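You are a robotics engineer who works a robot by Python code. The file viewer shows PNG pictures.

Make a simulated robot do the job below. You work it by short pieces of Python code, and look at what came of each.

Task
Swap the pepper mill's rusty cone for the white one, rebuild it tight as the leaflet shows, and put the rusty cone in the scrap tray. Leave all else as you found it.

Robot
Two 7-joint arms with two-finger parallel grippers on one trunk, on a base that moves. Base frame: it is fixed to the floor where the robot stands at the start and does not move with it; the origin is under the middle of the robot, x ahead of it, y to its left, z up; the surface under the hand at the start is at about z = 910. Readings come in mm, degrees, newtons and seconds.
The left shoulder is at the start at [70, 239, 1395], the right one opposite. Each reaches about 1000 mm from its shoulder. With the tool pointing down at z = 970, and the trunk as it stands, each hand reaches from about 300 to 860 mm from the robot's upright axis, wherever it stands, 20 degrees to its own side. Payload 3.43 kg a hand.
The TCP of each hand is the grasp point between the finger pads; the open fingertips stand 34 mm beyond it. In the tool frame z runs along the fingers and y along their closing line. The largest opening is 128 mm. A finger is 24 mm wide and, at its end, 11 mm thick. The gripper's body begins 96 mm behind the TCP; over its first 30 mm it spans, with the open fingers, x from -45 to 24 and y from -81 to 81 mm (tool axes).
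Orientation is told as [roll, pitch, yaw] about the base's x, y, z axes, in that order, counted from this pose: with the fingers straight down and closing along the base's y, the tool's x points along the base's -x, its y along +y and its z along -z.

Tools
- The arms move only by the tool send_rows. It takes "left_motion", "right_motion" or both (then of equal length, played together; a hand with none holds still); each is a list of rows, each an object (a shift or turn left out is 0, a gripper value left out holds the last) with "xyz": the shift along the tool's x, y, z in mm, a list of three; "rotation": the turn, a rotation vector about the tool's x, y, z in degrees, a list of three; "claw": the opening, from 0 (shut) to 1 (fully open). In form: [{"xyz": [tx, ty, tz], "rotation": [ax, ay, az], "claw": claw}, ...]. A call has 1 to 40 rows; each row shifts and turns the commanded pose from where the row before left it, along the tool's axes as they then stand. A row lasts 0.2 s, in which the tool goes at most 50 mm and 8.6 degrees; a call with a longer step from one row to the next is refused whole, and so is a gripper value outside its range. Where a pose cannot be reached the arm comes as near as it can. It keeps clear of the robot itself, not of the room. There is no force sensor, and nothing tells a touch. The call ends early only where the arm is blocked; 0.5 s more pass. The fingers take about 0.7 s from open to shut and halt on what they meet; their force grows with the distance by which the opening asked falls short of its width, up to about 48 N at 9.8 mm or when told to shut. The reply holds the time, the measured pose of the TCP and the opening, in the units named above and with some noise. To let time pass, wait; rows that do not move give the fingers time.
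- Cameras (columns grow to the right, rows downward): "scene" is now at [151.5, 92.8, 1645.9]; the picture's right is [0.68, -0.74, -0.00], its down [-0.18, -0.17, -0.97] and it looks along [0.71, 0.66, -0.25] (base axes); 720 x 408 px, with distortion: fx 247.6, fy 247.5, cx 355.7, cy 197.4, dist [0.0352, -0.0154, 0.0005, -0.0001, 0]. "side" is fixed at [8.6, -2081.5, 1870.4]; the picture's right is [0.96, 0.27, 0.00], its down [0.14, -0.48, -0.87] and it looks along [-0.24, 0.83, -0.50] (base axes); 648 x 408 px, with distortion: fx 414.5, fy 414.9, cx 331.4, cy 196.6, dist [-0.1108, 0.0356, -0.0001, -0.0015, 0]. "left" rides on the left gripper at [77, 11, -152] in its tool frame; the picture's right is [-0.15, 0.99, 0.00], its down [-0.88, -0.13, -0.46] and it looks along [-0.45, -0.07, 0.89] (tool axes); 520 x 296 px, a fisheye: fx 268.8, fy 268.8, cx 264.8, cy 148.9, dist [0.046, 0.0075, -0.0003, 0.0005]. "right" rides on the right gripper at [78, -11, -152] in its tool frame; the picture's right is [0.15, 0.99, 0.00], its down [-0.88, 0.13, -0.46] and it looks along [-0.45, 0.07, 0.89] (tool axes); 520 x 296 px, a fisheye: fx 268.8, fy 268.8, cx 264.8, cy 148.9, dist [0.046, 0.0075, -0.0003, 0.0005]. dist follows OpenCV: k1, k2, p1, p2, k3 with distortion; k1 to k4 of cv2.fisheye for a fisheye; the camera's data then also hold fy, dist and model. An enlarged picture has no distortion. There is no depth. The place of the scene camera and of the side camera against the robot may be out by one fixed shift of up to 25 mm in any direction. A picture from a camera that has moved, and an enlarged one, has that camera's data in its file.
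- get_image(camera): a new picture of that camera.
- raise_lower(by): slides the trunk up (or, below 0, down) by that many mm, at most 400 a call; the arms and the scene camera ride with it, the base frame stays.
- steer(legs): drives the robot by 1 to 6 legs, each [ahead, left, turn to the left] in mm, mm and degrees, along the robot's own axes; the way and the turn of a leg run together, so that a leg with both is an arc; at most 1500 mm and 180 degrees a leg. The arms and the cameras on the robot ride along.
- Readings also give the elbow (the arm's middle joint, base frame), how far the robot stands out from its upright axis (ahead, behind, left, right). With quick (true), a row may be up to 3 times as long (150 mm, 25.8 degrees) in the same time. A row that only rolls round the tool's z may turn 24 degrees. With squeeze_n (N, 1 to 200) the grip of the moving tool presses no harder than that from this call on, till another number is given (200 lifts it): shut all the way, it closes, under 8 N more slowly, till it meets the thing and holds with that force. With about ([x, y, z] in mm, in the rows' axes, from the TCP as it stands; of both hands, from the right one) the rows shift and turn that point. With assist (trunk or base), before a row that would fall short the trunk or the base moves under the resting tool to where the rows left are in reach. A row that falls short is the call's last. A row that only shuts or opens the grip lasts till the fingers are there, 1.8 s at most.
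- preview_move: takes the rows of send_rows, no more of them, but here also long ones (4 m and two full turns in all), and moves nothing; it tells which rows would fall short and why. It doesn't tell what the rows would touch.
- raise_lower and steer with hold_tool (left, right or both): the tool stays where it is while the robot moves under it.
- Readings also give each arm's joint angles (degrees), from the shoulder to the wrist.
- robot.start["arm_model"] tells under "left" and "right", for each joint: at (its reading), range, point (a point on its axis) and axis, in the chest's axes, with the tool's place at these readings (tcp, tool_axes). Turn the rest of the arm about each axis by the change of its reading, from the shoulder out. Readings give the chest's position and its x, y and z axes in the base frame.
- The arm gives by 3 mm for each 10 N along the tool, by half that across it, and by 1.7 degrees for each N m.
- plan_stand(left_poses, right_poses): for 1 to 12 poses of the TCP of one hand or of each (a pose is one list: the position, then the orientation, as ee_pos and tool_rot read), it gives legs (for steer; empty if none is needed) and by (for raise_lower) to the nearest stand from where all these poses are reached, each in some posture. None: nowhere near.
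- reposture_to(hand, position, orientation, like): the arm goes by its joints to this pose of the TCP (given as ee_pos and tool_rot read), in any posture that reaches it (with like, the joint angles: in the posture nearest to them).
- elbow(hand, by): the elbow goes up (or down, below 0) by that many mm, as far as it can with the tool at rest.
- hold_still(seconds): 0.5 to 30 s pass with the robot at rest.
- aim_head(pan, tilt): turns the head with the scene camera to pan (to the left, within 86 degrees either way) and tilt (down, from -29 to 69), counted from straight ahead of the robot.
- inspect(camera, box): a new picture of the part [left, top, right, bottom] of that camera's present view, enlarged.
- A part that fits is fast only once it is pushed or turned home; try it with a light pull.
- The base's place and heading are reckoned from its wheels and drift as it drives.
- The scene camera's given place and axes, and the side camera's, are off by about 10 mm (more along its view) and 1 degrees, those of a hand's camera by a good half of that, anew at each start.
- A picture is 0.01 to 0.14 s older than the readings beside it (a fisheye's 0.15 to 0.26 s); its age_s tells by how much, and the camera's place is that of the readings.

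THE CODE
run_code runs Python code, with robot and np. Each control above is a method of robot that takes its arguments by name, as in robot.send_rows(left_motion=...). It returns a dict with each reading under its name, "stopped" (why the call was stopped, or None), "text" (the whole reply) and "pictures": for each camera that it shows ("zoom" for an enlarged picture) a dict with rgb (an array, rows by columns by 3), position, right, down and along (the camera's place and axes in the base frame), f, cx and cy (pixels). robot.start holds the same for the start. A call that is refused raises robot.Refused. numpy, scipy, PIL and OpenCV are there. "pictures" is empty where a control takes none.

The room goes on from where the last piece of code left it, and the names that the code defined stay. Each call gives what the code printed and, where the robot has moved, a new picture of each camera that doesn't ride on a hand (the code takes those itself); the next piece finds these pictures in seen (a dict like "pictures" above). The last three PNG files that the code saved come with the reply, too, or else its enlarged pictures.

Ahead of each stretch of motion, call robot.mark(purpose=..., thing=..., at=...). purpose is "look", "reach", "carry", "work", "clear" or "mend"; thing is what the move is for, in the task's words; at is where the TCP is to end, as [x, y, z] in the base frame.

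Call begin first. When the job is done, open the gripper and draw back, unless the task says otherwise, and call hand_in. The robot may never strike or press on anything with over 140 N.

Request:
begin()

```text
The code runs in /workdir/runs/start0.
time: 0.0
left_ee_pos: [357.4, 532.4, 1383.8]
left_tool_rot: [-0.1, 0.0, -0.1]
left_gripper_width: 127.9
left_joint angles: [21.8, 114.6, -4.1, 116.3, 119.0, -96.0, 22.2]
left_elbow: [34.5, 628.5, 1572.1]
right_ee_pos: [361.9, 21.8, 1408.4]
right_tool_rot: [0.1, 0.0, -0.1]
right_gripper_width: 128.3
right_joint angles: [124.0, 14.3, -82.3, 117.2, 126.4, -88.3, 104.8]
right_elbow: [414.1, -315.5, 1635.1]
trunk travel left (down, up): [-875.0, 65.0]
robot x, y, heading: [-0.3, -3.4, -0.2]
stands out: [505.0, 299.0, 716.0, 379.0]
chest position: [2.5, 2.9, 1393.9]
chest axes: [[1.0, 0.0, -0.0026], [0.0, 1.0, -0.0019], [0.0026, 0.0019, 1.0]]
head pan, tilt: [42.7, 14.1]
at 0 s; pictures: scene, side
```

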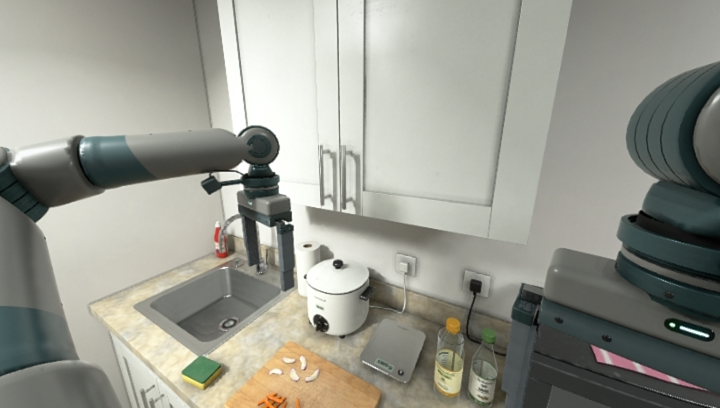

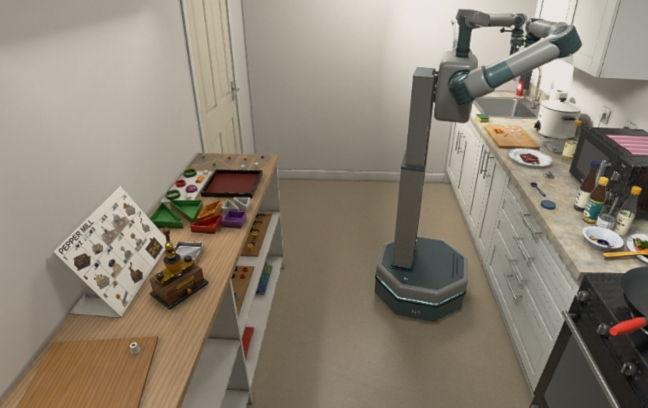

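```python
print(robot.start.keys())
print(robot.start["arm_model"])
r=robot.inspect(camera="side", box=[40,170,220,330])
print(r["text"])
r=robot.inspect(camera="side", box=[140,220,220,320])
r=robot.inspect(camera="side", box=[0,280,200,408])
```

```text
dict_keys(['stopped', 'text', 'time', 'left_ee_pos', 'left_tool_rot', 'left_gripper_width', 'left_joint angles', 'left_elbow', 'right_ee_pos', 'right_tool_rot', 'right_gripper_width', 'right_joint angles', 'right_elbow', 'trunk travel left (down, up)', 'robot x, y, heading', 'stands out', 'chest position', 'chest axes', 'head pan, tilt', 'pictures', 'arm_model'])
{'left': {'at': [21.77, 114.63, -4.14, 116.32, 119.03, -95.96, 22.23], 'range': [[-66.0, 170.0], [-23.0, 147.0], [-147.0, 147.0], [2.0, 144.0], [-164.0, 164.0], [-115.0, 115.0], [-172.0, 172.0]], 'point': [[66.4, 160.6, 0.8], [66.4, 236.8, 1.0], [46.4, 353.5, 50.9], [30.8, 626.8, 177.6], [139.1, 613.3, 204.9], [349.8, 527.2, 229.4], [350.0, 527.3, 174.4]], 'axis': [[0.0, -1.0, -0.0019], [0.9278, -0.0007, 0.3732], [0.1555, -0.9082, -0.3884], [0.2714, 0.4174, -0.8673], [-0.9203, 0.3763, -0.1068], [-0.378, -0.9258, -0.0044], [-0.0045, -0.0029, 1.0]], 'slides': [False, False, False, False, False, False, False], 'tcp': [350.8, 527.8, -6.6], 'tool_axes': [[-1.0, -0.0004, -0.0045], [-0.0004, 1.0, 0.0029], [0.0045, 0.0029, -1.0]]}, 'right': {'at': [124.01, 14.26, -82.3, 117.24, 126.44, -88.33, 104.81], 'range': [[-66.0, 170.0], [-23.0, 147.0], [-147.0, 147.0], [2.0, 144.0], [-164.0, 164.0], [-115.0, 115.0], [-172.0, 172.0]], 'point': [[66.4, -166.0, 0.2], [66.4, -242.1, 0.1], [169.5, -273.9, 69.9], [414.2, -316.8, 241.1], [411.9, -205.5, 257.7], [353.7, 15.8, 251.6], [353.9, 16.0, 196.6]], 'axis': [[0.0, -1.0, -0.0019], [0.5614, 0.0016, -0.8275], [0.802, -0.2474, 0.5436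], [-0.5837, -0.1314, 0.8013], [-0.2544, 0.9667, -0.0268], [0.967, 0.2546, 0.0049], [0.0041, 0.0035, -1.0]], 'slides': [False, False, False, False, False, False, False], 'tcp': [354.7, 16.6, 15.6], 'tool_axes': [[-1.0, 0.001, -0.0041], [0.001, 1.0, 0.0035], [0.0041, 0.0035, -1.0]]}}
2.43 times; it has an f, cx and cy of its own
at 0 s; pictures: 002_zoom.png, 003_zoom.png, 004_zoom.png
```

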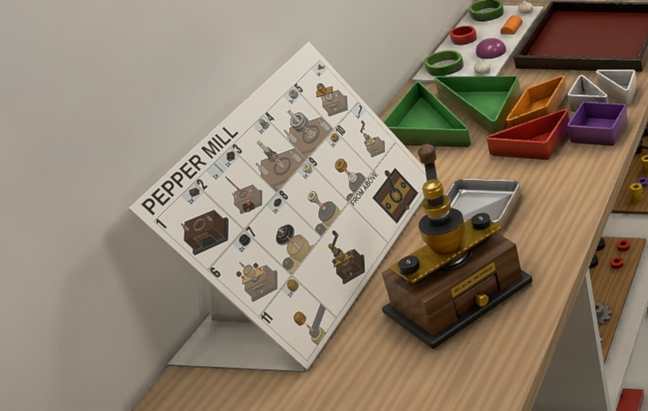

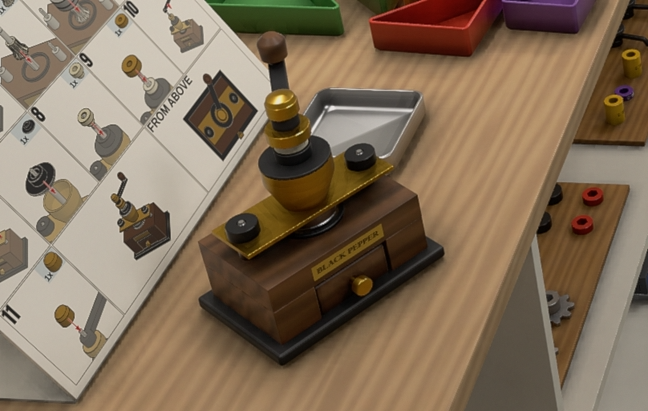

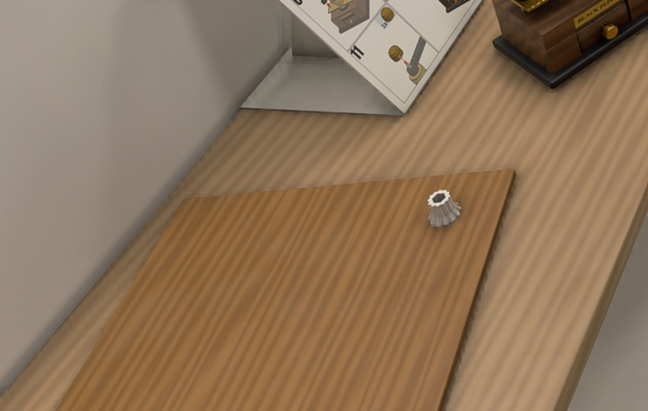

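```python
r=robot.inspect(camera="side", box=[55,210,130,280])
print(r["text"]); print({k:(v if k!='rgb' else v.shape) for k,v in r["pictures"]["zoom"].items()})
r=robot.inspect(camera="side", box=[95,185,170,255])
r=robot.inspect(camera="side", box=[80,245,165,320])
print({k:(v if k!='rgb' else v.shape) for k,v in robot.start["pictures"]["side"].items()})
print({k:(v if k!='rgb' else v.shape) for k,v in robot.start["pictures"]["scene"].items()})
```

```text
5.57 times; it has an f, cx and cy of its own
{'position': array([    8.6, -2081.5,  1870.4]), 'right': array([0.962 , 0.2731, 0.    ]), 'down': array([ 0.1364, -0.4806, -0.8663]), 'along': array([-0.2365,  0.8333, -0.4996]), 'f': 2307.8, 'cx': 1703.9, 'cy': -76.4, 'age_s': 0.035, 'rgb': (411, 648, 3)}
{'position': array([    8.6, -2081.5,  1870.4]), 'right': array([0.962 , 0.2731, 0.    ]), 'down': array([ 0.1364, -0.4806, -0.8663]), 'along': array([-0.2365,  0.8333, -0.4996]), 'f': 414.5, 'cx': 331.4, 'cy': 196.6, 'fy': 414.9, 'dist': array([-1.108e-01,  3.560e-02, -1.000e-04, -1.500e-03,  0.000e+00]), 'model': 'radial', 'age_s': 0.035, 'rgb': (408, 648, 3)}
{'position': array([ 151.5,   92.8, 1645.9]), 'right': array([ 6.776e-01, -7.354e-01, -3.000e-04]), 'down': array([-0.1816, -0.1669, -0.9691]), 'along': array([ 0.7126,  0.6568, -0.2467]), 'f': 247.6, 'cx': 355.7, 'cy': 197.4, 'fy': 247.5, 'dist': array([ 0.0352, -0.0154,  0.0005, -0.0001,  0.    ]), 'model': 'radial', 'age_s': 0.043, 'rgb': (408, 720, 3)}
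at 0 s; pictures: 005_zoom.png, 006_zoom.png, 007_zoom.png
```

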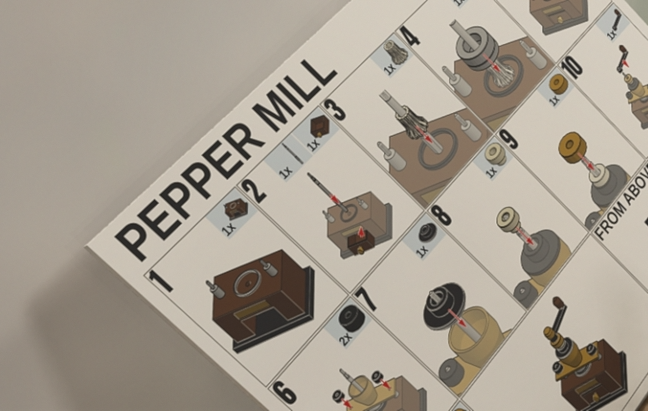

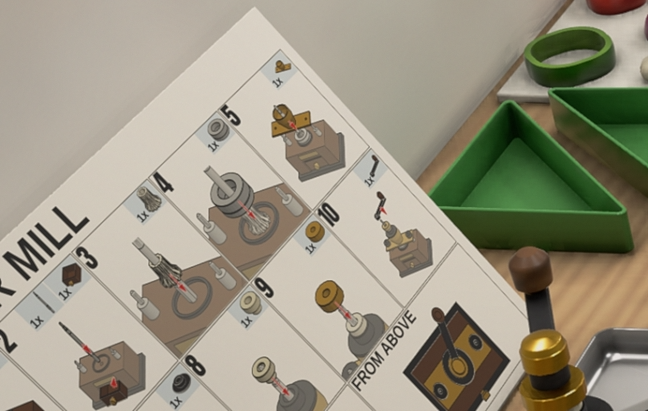

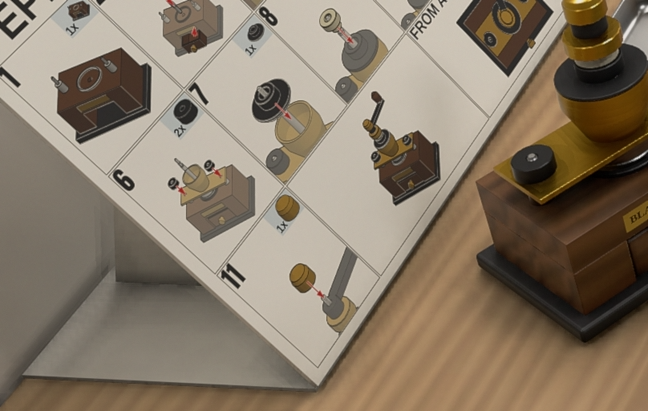

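```python
import cv2
from PIL import Image
from scipy.spatial.transform import Rotation as Rot
np.set_printoptions(precision=2,suppress=True,linewidth=160)
def K_of(p):
    return np.array([[p['f'],0,p['cx']],[0,p.get('fy',p['f']),p['cy']],[0,0,1.]])
def Rc(p):
    R=np.stack([p['right'],p['down'],p['along']],1)
    u,s,vt=np.linalg.svd(R); return u@vt
def ray(p,u,v):
    K=K_of(p); pt=np.array([[[u,v]]],float)
    if 'dist' in p and p.get('model')=='radial':
        n=cv2.undistortPointsIter(pt,K,np.array(p['dist']),None,None,(3,50,1e-9))[0,0]
    elif 'dist' in p:
        n=cv2.fisheye.undistortPoints(pt,K,np.array(p['dist']).reshape(4,1))[0,0]
    else:
        n=np.array([(u-K[0,2])/K[0,0],(v-K[1,2])/K[1,1]])
    d=Rc(p)@np.array([n[0],n[1],1.]); return np.array(p['position'],float),d/np.linalg.norm(d)
def onz(p,u,v,z):
    o,d=ray(p,u,v); return o+d*(z-o[2])/d[2]
def proj(p,P):
    P=np.atleast_2d(np.array(P,float)); c=(P-p['position'])@Rc(p); K=K_of(p)
    if 'dist' in p and p.get('model')=='radial':
        return cv2.projectPoints(c.reshape(-1,1,3),np.zeros(3),np.zeros(3),K,np.array(p['dist']))[0].reshape(-1,2)
    elif 'dist' in p:
        return cv2.fisheye.projectPoints(c.reshape(-1,1,3),np.zeros(3),np.zeros(3),K,np.array(p['dist']).reshape(4,1))[0].reshape(-1,2)
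    return np.stack([c[:,0]/c[:,2]*K[0,0]+K[0,2],c[:,1]/c[:,2]*K[1,1]+K[1,2]],1)
def tri(rays):
    A=np.zeros((3,3));b=np.zeros(3)
    for o,d in rays:
        M=np.eye(3)-np.outer(d,d);A+=M;b+=M@o
    P=np.linalg.solve(A,b)
    return P,[np.linalg.norm(np.cross(P-o,d)) for o,d in rays]
side0=robot.start["pictures"]["side"]
im=Image.fromarray(side0['rgb']).resize((1296,816),Image.LANCZOS); im.save('side2.png')
r=robot.inspect(camera="side", box=[180,130,380,408]); zz=r['pictures']['zoom']
Image.fromarray(zz['rgb']).save('z1.png')
print(onz(side0,283,268,0), onz(side0,250,408,0), onz(side0,420,290,100))
for z in (600,700,800,900): print(z,onz(side0,277,155,z),onz(side0,180,408,z),onz(side0,178,295,z),onz(side0,134,352,z))
```

```text
[-929.65  -12.6    -0.  ] [ -695.  -1052.7     0. ] [ 15.3  -92.23 100.  ]
600 [-1151.81   523.06   600.  ] [ -692.54 -1452.9    600.  ] [-1006.06  -981.54   600.  ] [ -991.56 -1304.54   600.  ]
700 [-1060.47   318.04   700.  ] [ -637.35 -1502.38   700.  ] [ -926.19 -1068.13   700.  ] [ -912.83 -1365.7    700.  ]
800 [-969.13  113.02  800.  ] [ -582.16 -1551.86   800.  ] [ -846.32 -1154.71   800.  ] [ -834.1  -1426.86   800.  ]
900 [-877.79  -92.    900.  ] [ -526.97 -1601.34   900.  ] [ -766.45 -1241.29   900.  ] [ -755.37 -1488.02   900.  ]
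at 0 s; pictures: side2.png, z1.png
```

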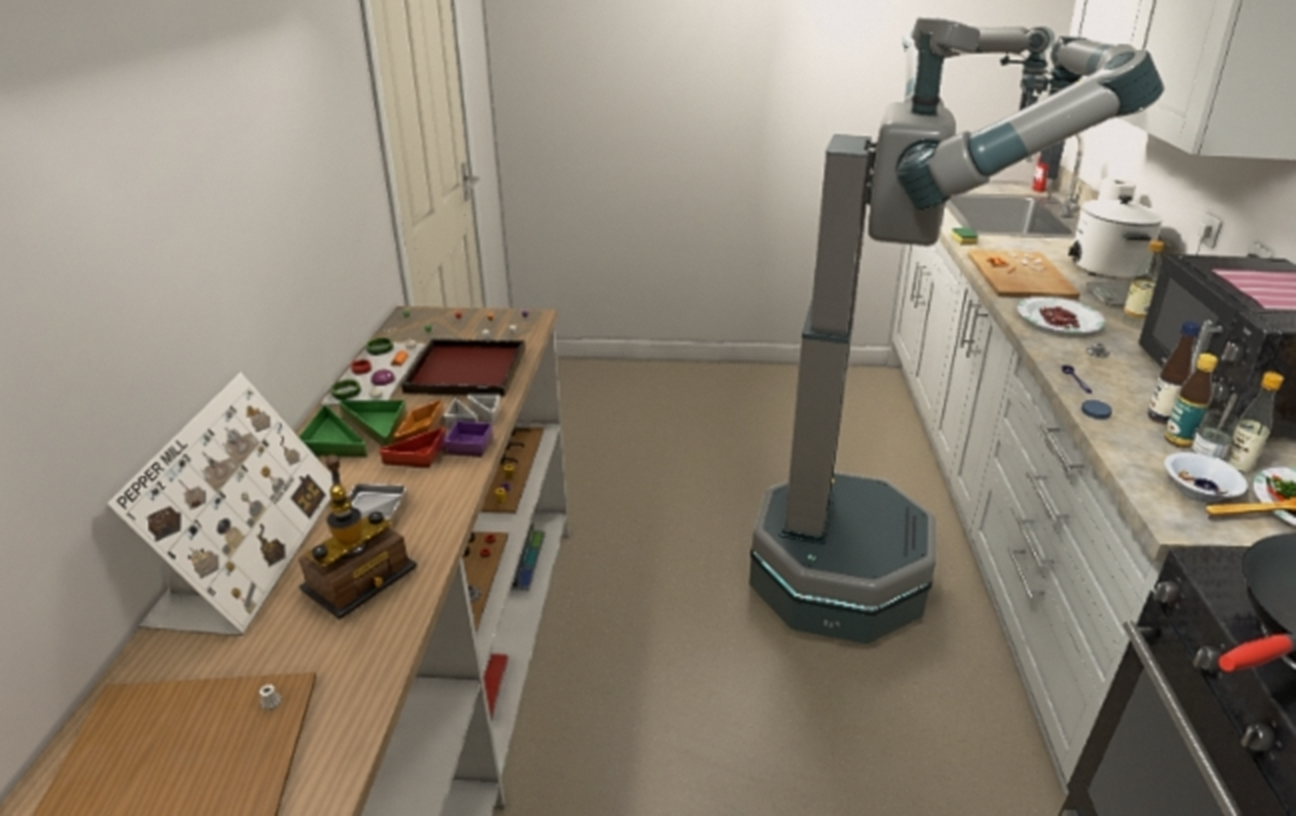

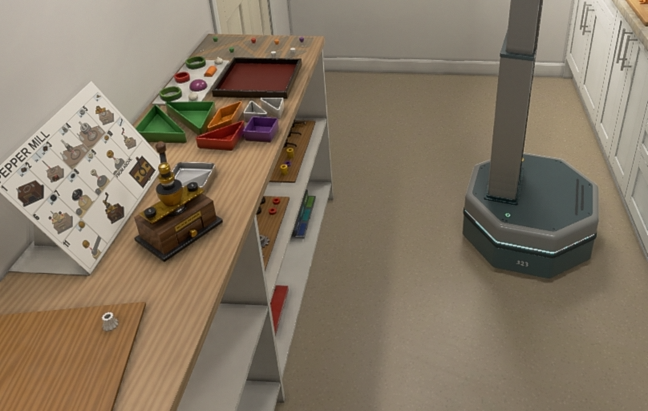

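```python
sc0=robot.start["pictures"]["scene"]
th=np.radians(13.0); n=np.array([np.cos(th),np.sin(th)]); t=np.array([-np.sin(th),np.cos(th)])
def uv(P): return np.array([P[:2]@n,P[:2]@t,P[2]])
for px in [(580,273),(470,122),(520,190)]: print('counter',uv(onz(side0,*px,910)))
for px in [(447,182),(530,385)]: print('plinth',uv(onz(side0,*px,0)))
print('stove handle',uv(onz(side0,563,313,800)),uv(onz(side0,620,408,800)))
# wall cupboard corner
P,e=tri([ray(side0,599,77),ray(sc0,527,243)]);print('cupboard',uv(P),e)
P,e=tri([ray(side0,568,53),ray(sc0,360,215)]);print('cupboard2',uv(P),e)
P,e=tri([ray(side0,579,123),ray(sc0,453,322)]);print('bottle',uv(P),e)
for z in (830,850,870):
  print(z,[uv(onz(side0,*px,z)) for px in [(277,155),(180,408),(240,260),(178,290),(134,352),(190,250)]])
print(uv(onz(side0,283,268,0)),uv(onz(side0,251,402,0)))
```

```text
counter [ 388.22 -876.56  910.  ]
counter [362.95 709.6  910.  ]
counter [ 375.84 -256.69  910.  ]
plinth [ 487.46 1548.17    0.  ]
plinth [ 506.87 -692.2     0.  ]
stove handle [ 318.4  -967.54  800.  ] [  331.65 -1340.04   800.  ]
cupboard [ 753.13  -13.38 1422.97] [np.float64(5.885925180889895), np.float64(5.885925180889233)]
cupboard2 [ 755.85  373.04 1442.09] [np.float64(16.90111174383956), np.float64(16.901111743839337)]
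bottle [ 795.06  112.81 1142.1 ] [np.float64(9.153909791525576), np.float64(9.153909791525683)]
830 [array([-906.  ,  262.04,  830.  ]), array([ -903.54, -1399.32,   830.  ]), array([-888.77, -752.3 ,  830.  ]), array([-1076.37,  -939.76,   830.  ]), array([-1114.81, -1225.85,   830.  ]), array([-1113.58,  -700.45,   830.  ])]
850 [array([-897.42,  217.98,  850.  ]), array([ -895.01, -1411.44,   850.  ]), array([-880.53, -776.86,  850.  ]), array([-1064.52,  -960.72,   850.  ]), array([-1102.22, -1241.31,   850.  ]), array([-1101.01,  -726.01,   850.  ])]
870 [array([-888.85,  173.91,  870.  ]), array([ -886.48, -1423.57,   870.  ]), array([-872.28, -801.42,  870.  ]), array([-1052.67,  -981.68,   870.  ]), array([-1089.63, -1256.77,   870.  ]), array([-1088.45,  -751.57,   870.  ])]
[-908.66  196.85   -0.  ] [-915.82 -836.7     0.  ]
at 0 s; pictures: none, as the robot has not moved
```

```python
def arc_leg(p0,h0,p1,dh):
    d=np.array(p1,float)-np.array(p0,float); a=np.radians(dh); h=np.radians(h0)
    db=np.array([[np.cos(h),np.sin(h)],[-np.sin(h),np.cos(h)]])@d
    if abs(a)<1e-6: return [db[0],db[1],0]
    V=np.array([[np.sin(a),-(1-np.cos(a))],[1-np.cos(a),np.sin(a)]])/a
    w=np.linalg.solve(V,db); return [float(w[0]),float(w[1]),float(dh)]
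l1=arc_leg((0,0),-13.2,(-330,-330),-77); l2=arc_leg((-330,-330),-90.2,(-470,-1020),-89.8)
print(l1,l2)
goal=-470*n-1020*t; print(goal)
robot.mark(purpose="reach",thing="pepper mill",at=[-806,-1198,1250])
r=robot.steer(legs=[l1,l2]); print(r['text'])
r=robot.aim_head(pan=0,tilt=48); print(r['text'])
```

```text
[58.77320976801058, -500.3124894210547, -77.0] [650.8154873197734, 432.89983117672926, -89.8]
[ -228.5  -1099.58]
time: 8.1
left_ee_pos: [-455.5, -1699.4, 1382.6]
left_tool_rot: [-0.1, 0.2, -166.4]
left_gripper_width: 127.9
left_joint angles: [21.6, 114.6, -4.1, 116.2, 119.0, -96.0, 22.2]
left_elbow: [-117.3, -1719.2, 1573.0]
right_ee_pos: [-578.9, -1204.7, 1407.7]
right_tool_rot: [-0.1, 0.2, -166.5]
right_gripper_width: 128.3
right_joint angles: [124.0, 14.2, -82.3, 117.1, 126.5, -88.4, 104.7]
right_elbow: [-713.5, -890.5, 1634.5]
trunk travel left (down, up): [-875.0, 65.0]
robot x, y, heading: [-232.4, -1093.7, -166.4]
stands out: [506.0, 299.0, 717.0, 378.0]
chest position: [-236.1, -1100.4, 1394.6]
chest axes: [[-0.972, -0.2348, -0.0033], [0.2348, -0.972, -0.0022], [-0.0027, -0.0029, 1.0]]
head pan, tilt: [42.7, 14.1]
cut short: leg 1, 2
time: 9.6
left_ee_pos: [-455.2, -1698.9, 1383.7]
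left_tool_rot: [-0.1, 0.1, -166.4]
left_gripper_width: 127.9
left_joint angles: [21.6, 114.6, -4.1, 116.3, 119.0, -95.9, 22.2]
left_elbow: [-117.3, -1719.2, 1573.0]
right_ee_pos: [-577.9, -1202.9, 1409.0]
right_tool_rot: [-0.1, 0.1, -166.5]
right_gripper_width: 128.3
right_joint angles: [124.0, 14.2, -82.3, 117.1, 126.5, -88.4, 104.8]
right_elbow: [-713.5, -890.5, 1634.5]
trunk travel left (down, up): [-875.0, 65.0]
robot x, y, heading: [-232.3, -1093.7, -166.4]
stands out: [505.0, 299.0, 716.0, 378.0]
chest position: [-235.8, -1100.7, 1395.6]
chest axes: [[-0.972, -0.2349, -0.0026], [0.2349, -0.972, -0.0019], [-0.0021, -0.0025, 1.0]]
head pan, tilt: [-0.1, 48.1]
at 10 s; pictures: scene, side
```

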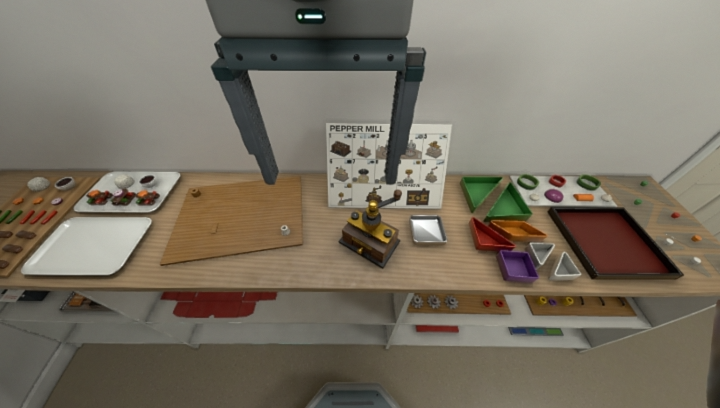

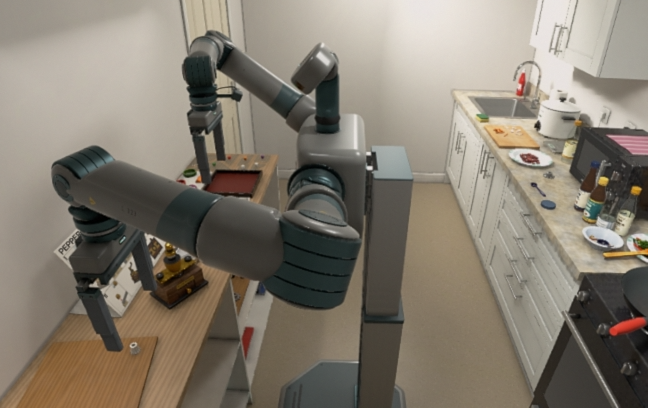

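```python
def zoom(cam,box,name=None):
    r=robot.inspect(camera=cam,box=[int(b) for b in box]); p=r['pictures']['zoom']
    if name: Image.fromarray(p['rgb']).save(name)
    return p
sc1=seen['scene']; side1=seen['side']
zA=zoom('scene',[320,115,460,215])
zB=zoom('scene',[320,185,440,275])
zC=zoom('scene',[150,165,320,275])
print(zA['rgb'].shape,zA['f'],zB['f'],zC['f'])
```

```text
(411, 720, 3) 1021.8 1136.0 928.4
at 10 s; pictures: 012_zoom.png, 013_zoom.png, 014_zoom.png
```

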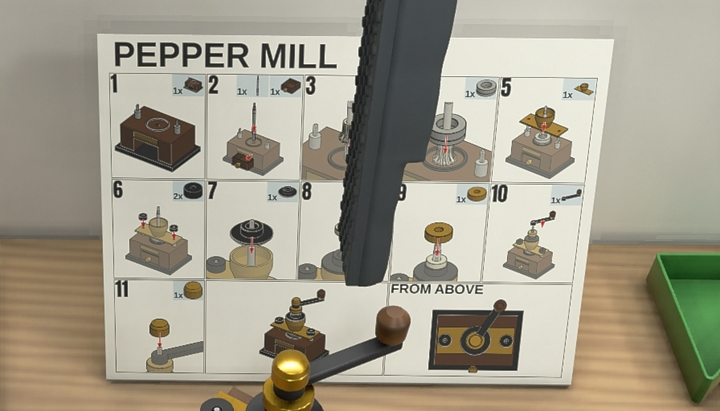

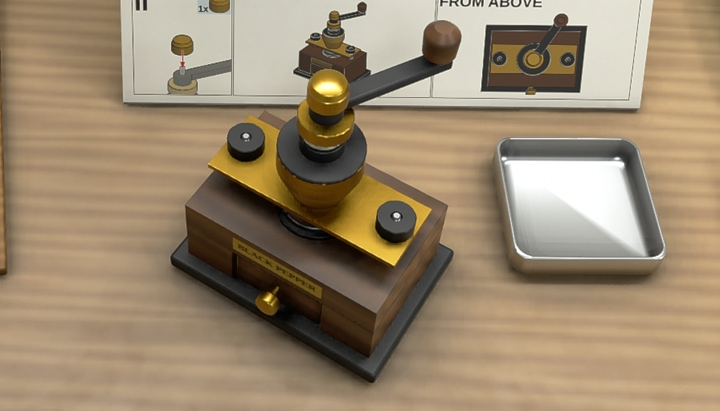

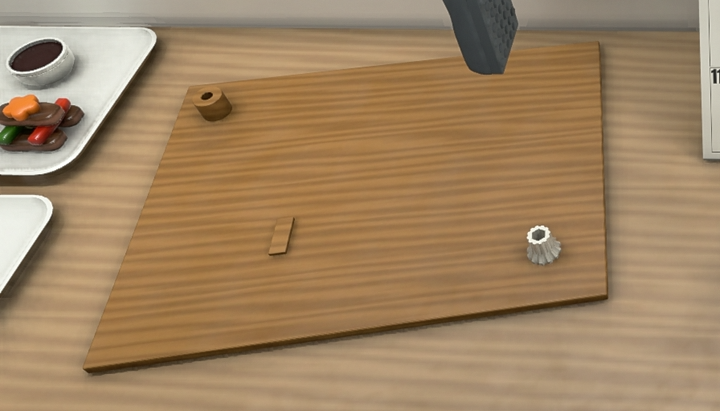

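```python
zM=zoom('scene',[335,188,405,256])
zL1=zoom('scene',[325,128,400,196])
zL2=zoom('scene',[385,128,460,196])
print(zM['f'])
def up(p,box,name,s=3):
    im=Image.fromarray(p['rgb']).crop(box); im=im.resize((im.width*s,im.height*s),Image.LANCZOS); im.save(name)
up(zM,(200,0,520,411),'m.png',3)
up(zL1,(140,0,580,411),'l1.png',3)
up(zL2,(140,0,580,411),'l2.png',3)
```

```text
1500.6
at 10 s; pictures: m.png, l1.png, l2.png
```

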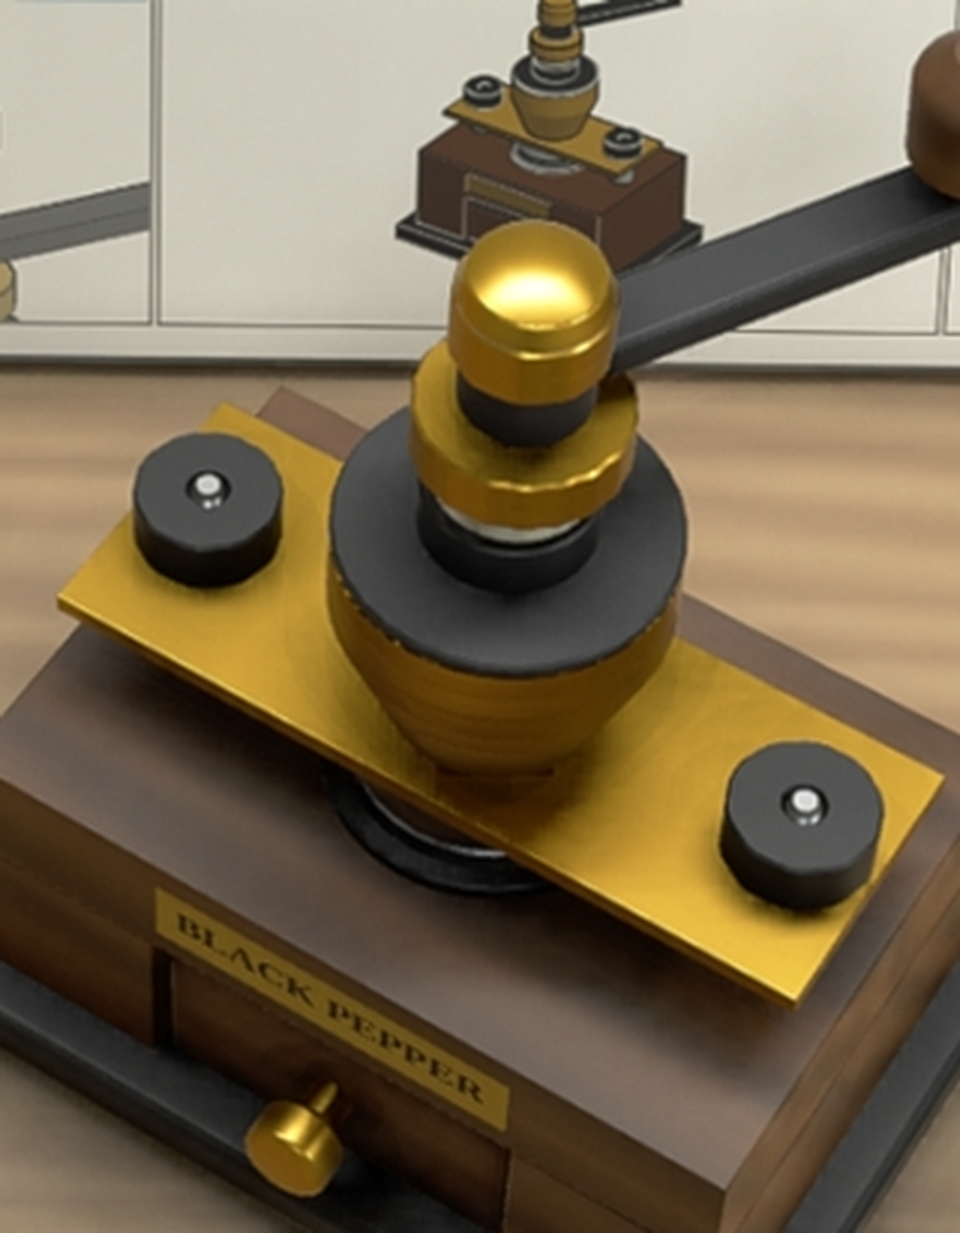

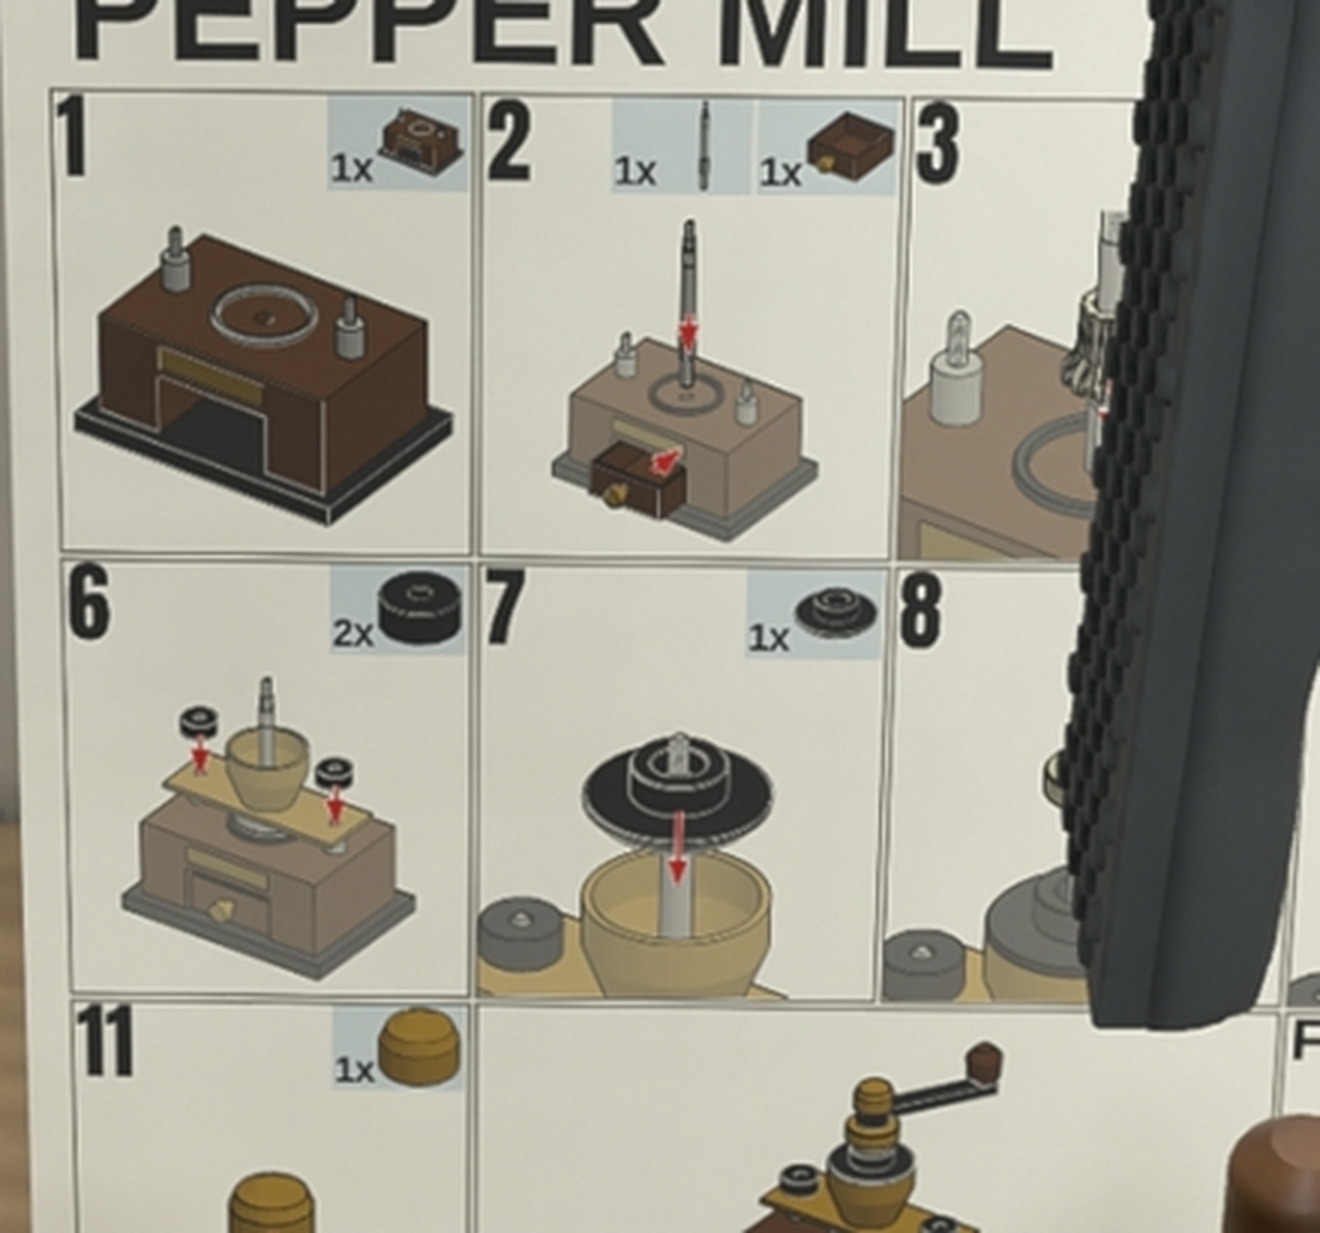

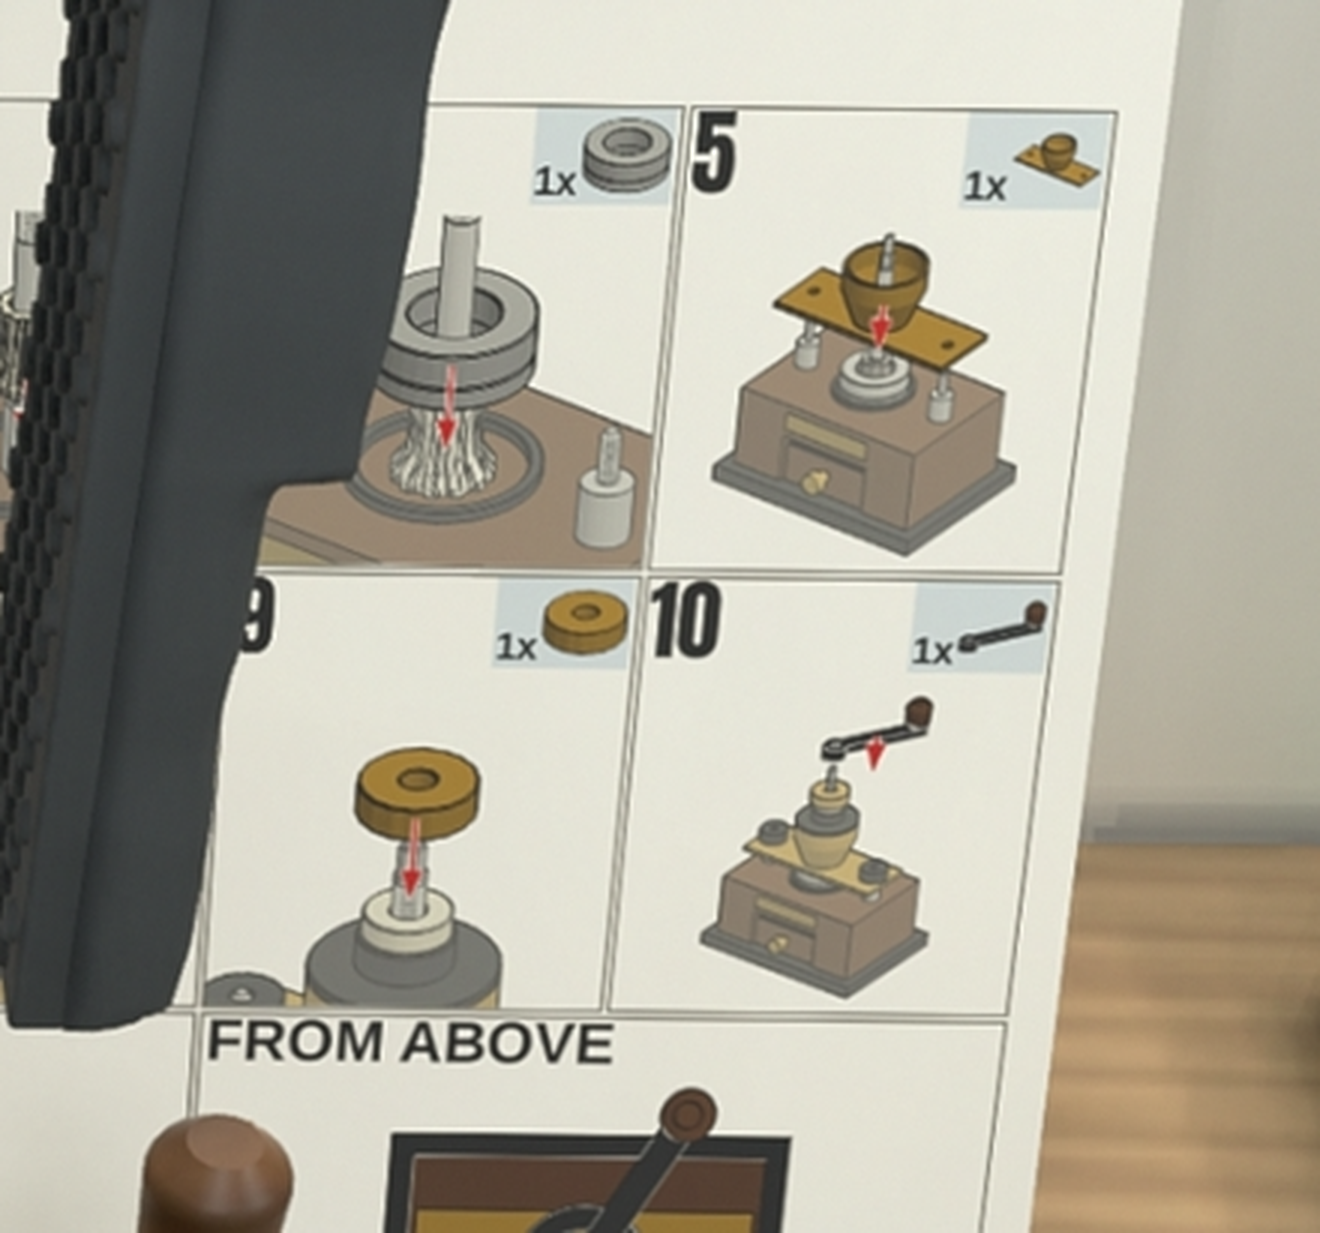

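```python
def img(cam,name=None,s=2):
    r=robot.get_image(camera=cam); p=r['pictures'][cam]
    if name:
        im=Image.fromarray(p['rgb']); im.resize((im.width*s,im.height*s),Image.LANCZOS).save(name)
    return p
pl0=img('left','l.png'); pr0=img('right','r.png')
print({k:(v if k!='rgb' else v.shape) for k,v in pr0.items()})
zS=zoom('side',[140,225,220,315]); up(zS,(150,0,500,411),'s.png',3)
print({k:(v if k!='rgb' else v.shape) for k,v in zS.items()})
```

```text
{'position': array([ -507. , -1174.8,  1560.6]), 'right': array([ 0.37, -0.93, -0.  ]), 'down': array([-0.83, -0.33,  0.45]), 'along': array([-0.42, -0.17, -0.89]), 'f': 268.8, 'cx': 264.8, 'cy': 148.9, 'fy': 268.8, 'dist': array([ 0.05,  0.01, -0.  ,  0.  ]), 'model': 'fisheye', 'age_s': 0.217, 'rgb': (296, 520, 3)}
{'position': array([    8.6, -2081.5,  1870.4]), 'right': array([0.96, 0.27, 0.  ]), 'down': array([ 0.14, -0.48, -0.87]), 'along': array([-0.24,  0.83, -0.5 ]), 'f': 1822.7, 'cx': 1003.8, 'cy': -125.8, 'age_s': 0.047, 'rgb': (411, 648, 3)}
at 10 s; pictures: l.png, r.png, s.png
```

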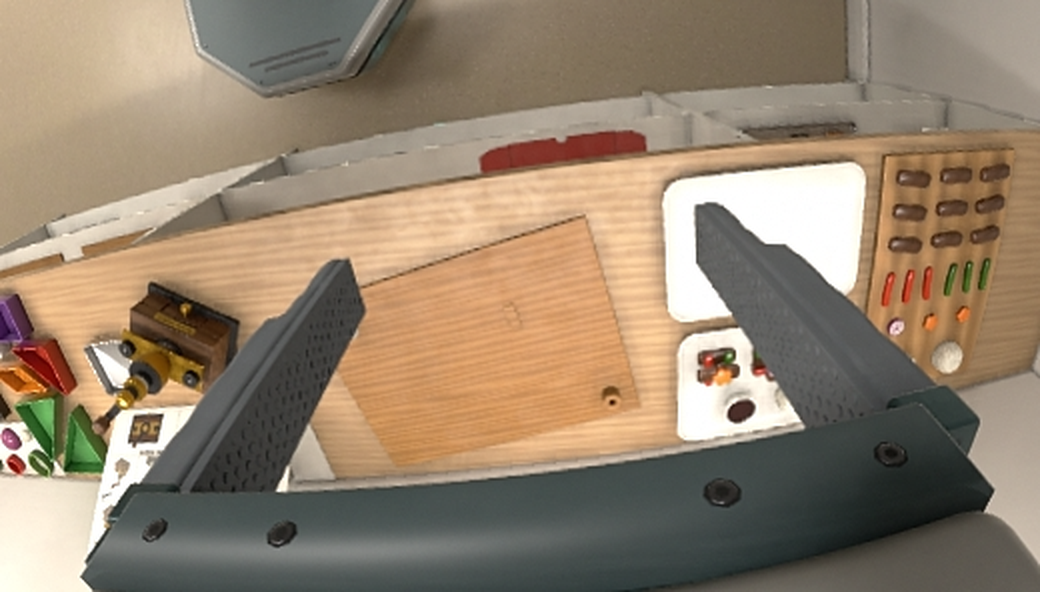

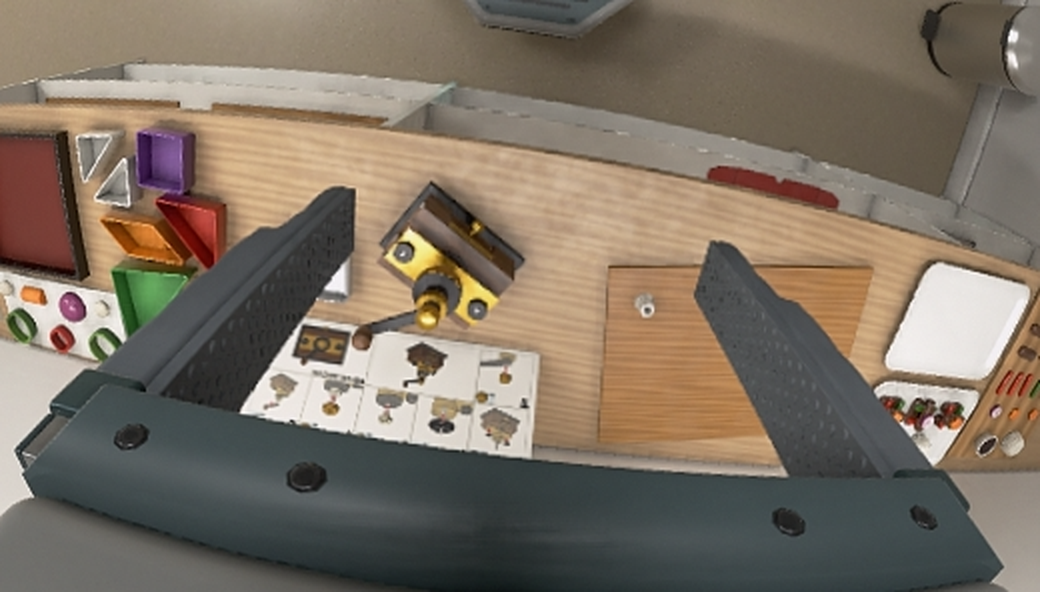

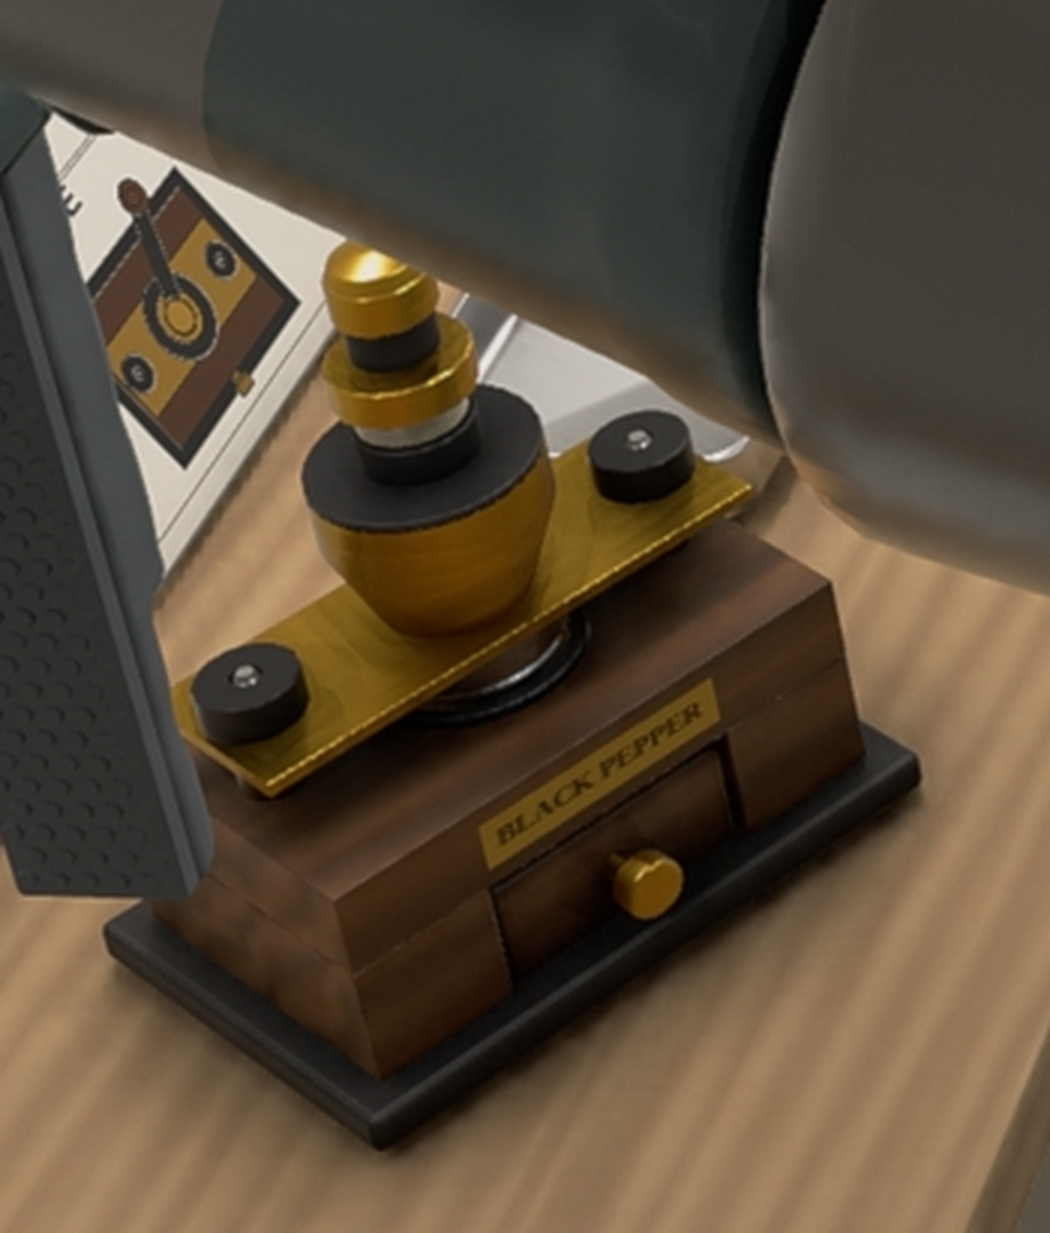

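```python
zR=zoom('right',[165,85,275,180]); zL=zoom('left',[35,135,135,225])
up(zR,(80,0,440,296),'r.png',3); up(zL,(80,0,440,296),'l.png',3)
print(zR['rgb'].shape,zR['f'],zL['f'])
H=np.radians(-166.4); OW=np.array([-232.3,-1093.7,0]); RW=Rot.from_euler('z',H).as_matrix()
def toW(P): return (np.array(P,float)-OW)@RW
def toB(P): return np.array(P,float)@RW.T+OW
def cp(u,v,ox,oy,s=3): return ((u+.5)/s-.5+ox,(v+.5)/s-.5+oy)
F={'studL':((208,484),(245,675)),'studR':((803,799),(638,436)),'plFL':((59,600),(268,785)),'plFR':((795,998),(751,487)),'boxFR':((727,1192),(830,583)),'knob':((285,1160),(653,890))}
for k,(a,b) in F.items():
    P,e=tri([ray(zM,*cp(*a,200,0)),ray(zS,*cp(*b,150,0))]); print(k,toW(P),np.round(e,1))
```

```text
(520, 520, 3) 1203.3 866.1
studL [611.43   6.92 981.42] [6.5 6.5]
studR [546.5  -85.47 984.27] [7.4 7.4]
plFL [598.24  31.46 967.95] [6.1 6.1]
plFR [519.17 -83.41 969.92] [7.8 7.8]
boxFR [499.16 -73.62 946.28] [7.7 7.7]
knob [530.26  -6.22 901.39] [7.5 7.5]
at 10 s; pictures: r.png, l.png
```

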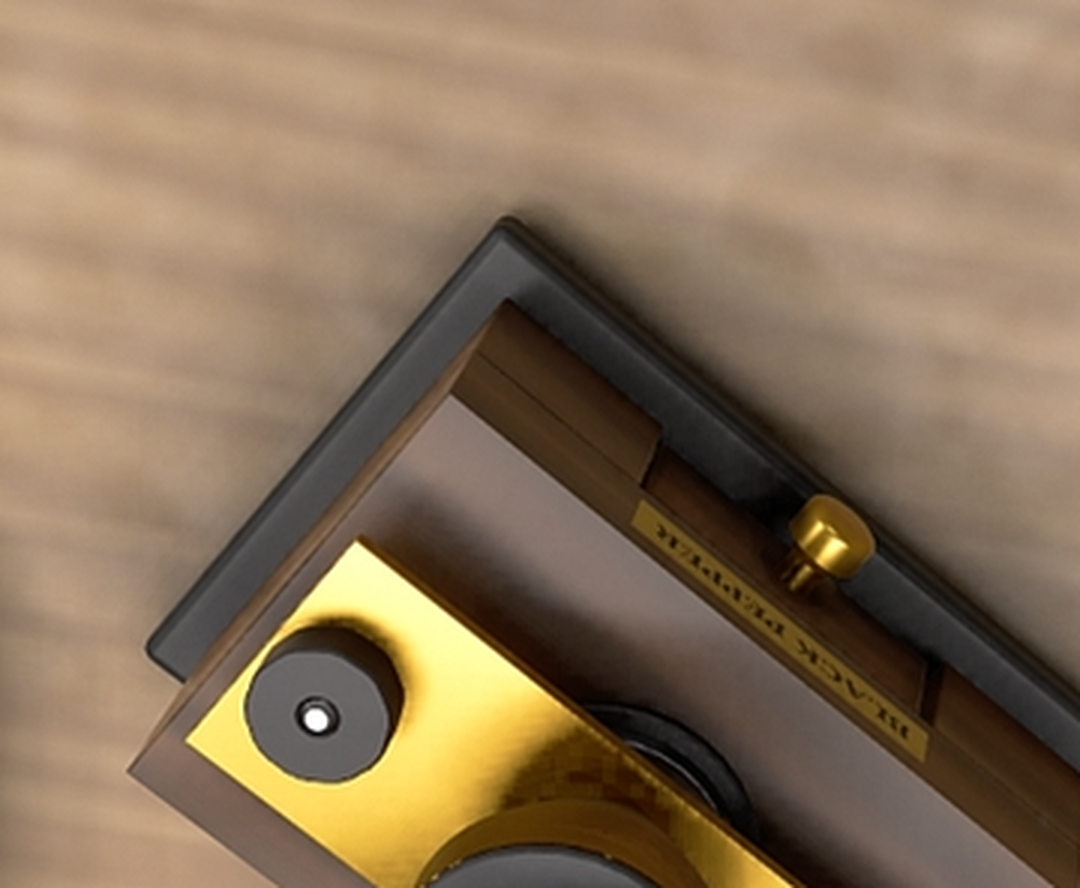

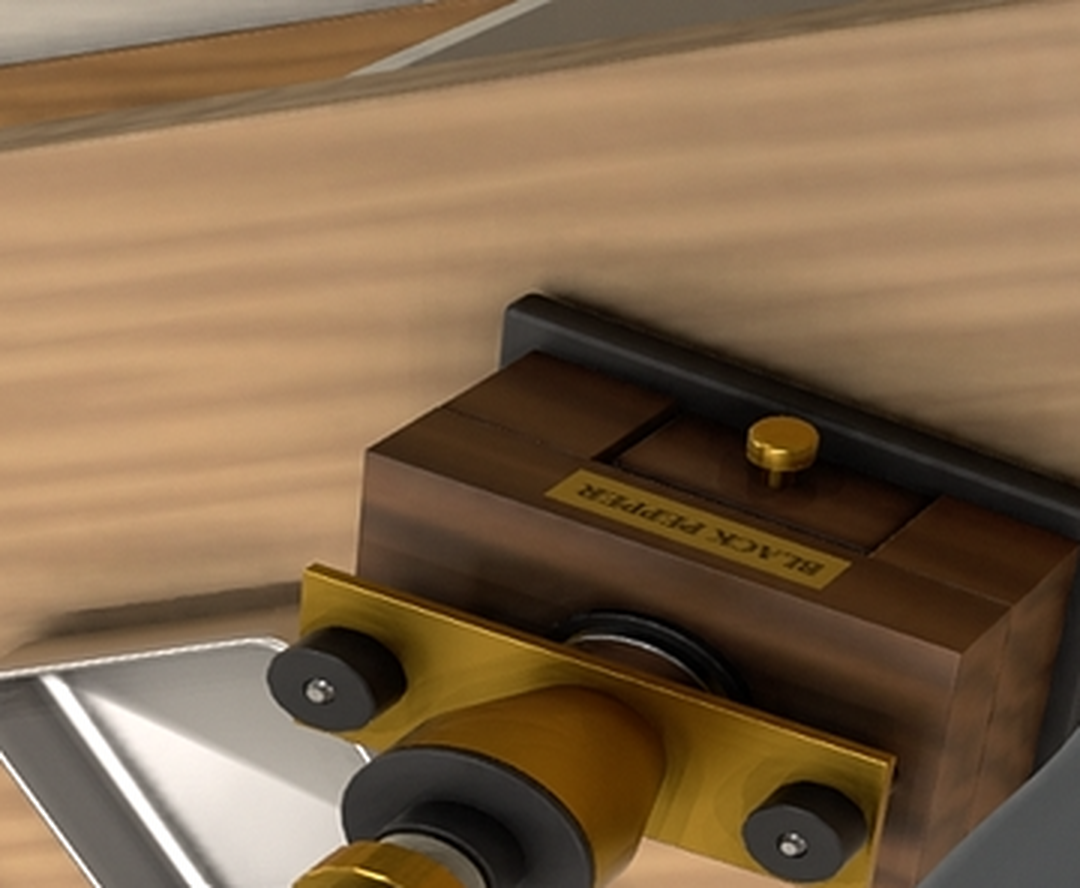

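```python
FH={'studL':(None,(791,846)),'studR':((316,718),(318,691)),'plFL':(None,(892,765)),'plFR':((358,542),(304,571)),'boxFR':((452,395),(368,452))}
for k,(a,b) in FH.items():
    rs=[ray(zL,*cp(*b,80,0))]
    if a: rs.append(ray(zR,*cp(*a,80,0)))
    if a:
        P,e=tri(rs); print(k,'hands',toW(P),np.round(e,1))
    P,e=tri(rs+[ray(zM,*cp(*F[k][0],200,0))]); print(k,'+scene',toW(P),np.round(e,1))
def save(p,name,s=2):
    im=Image.fromarray(p['rgb']); im.resize((im.width*s,im.height*s),Image.LANCZOS).save(name)
save(zR,'r.png'); save(zL,'l.png')
```

```text
studL +scene [614.06   6.21 992.26] [2.2 2.2]
studR hands [ 551.4  -100.21  981.22] [7.5 7.5]
studR +scene [548.28 -91.41 990.7 ] [ 6.3 11.2  6.5]
plFL +scene [601.72  30.57 977.92] [2.6 2.6]
plFR hands [522.3  -96.25 970.69] [7.7 7.7]
plFR +scene [519.93 -88.29 979.45] [ 6.5 11.   6. ]
boxFR hands [501.09 -85.04 949.16] [7.9 7.9]
boxFR +scene [499.27 -77.84 957.5 ] [ 6.7 10.8  5.6]
at 10 s; pictures: r.png, l.png
```

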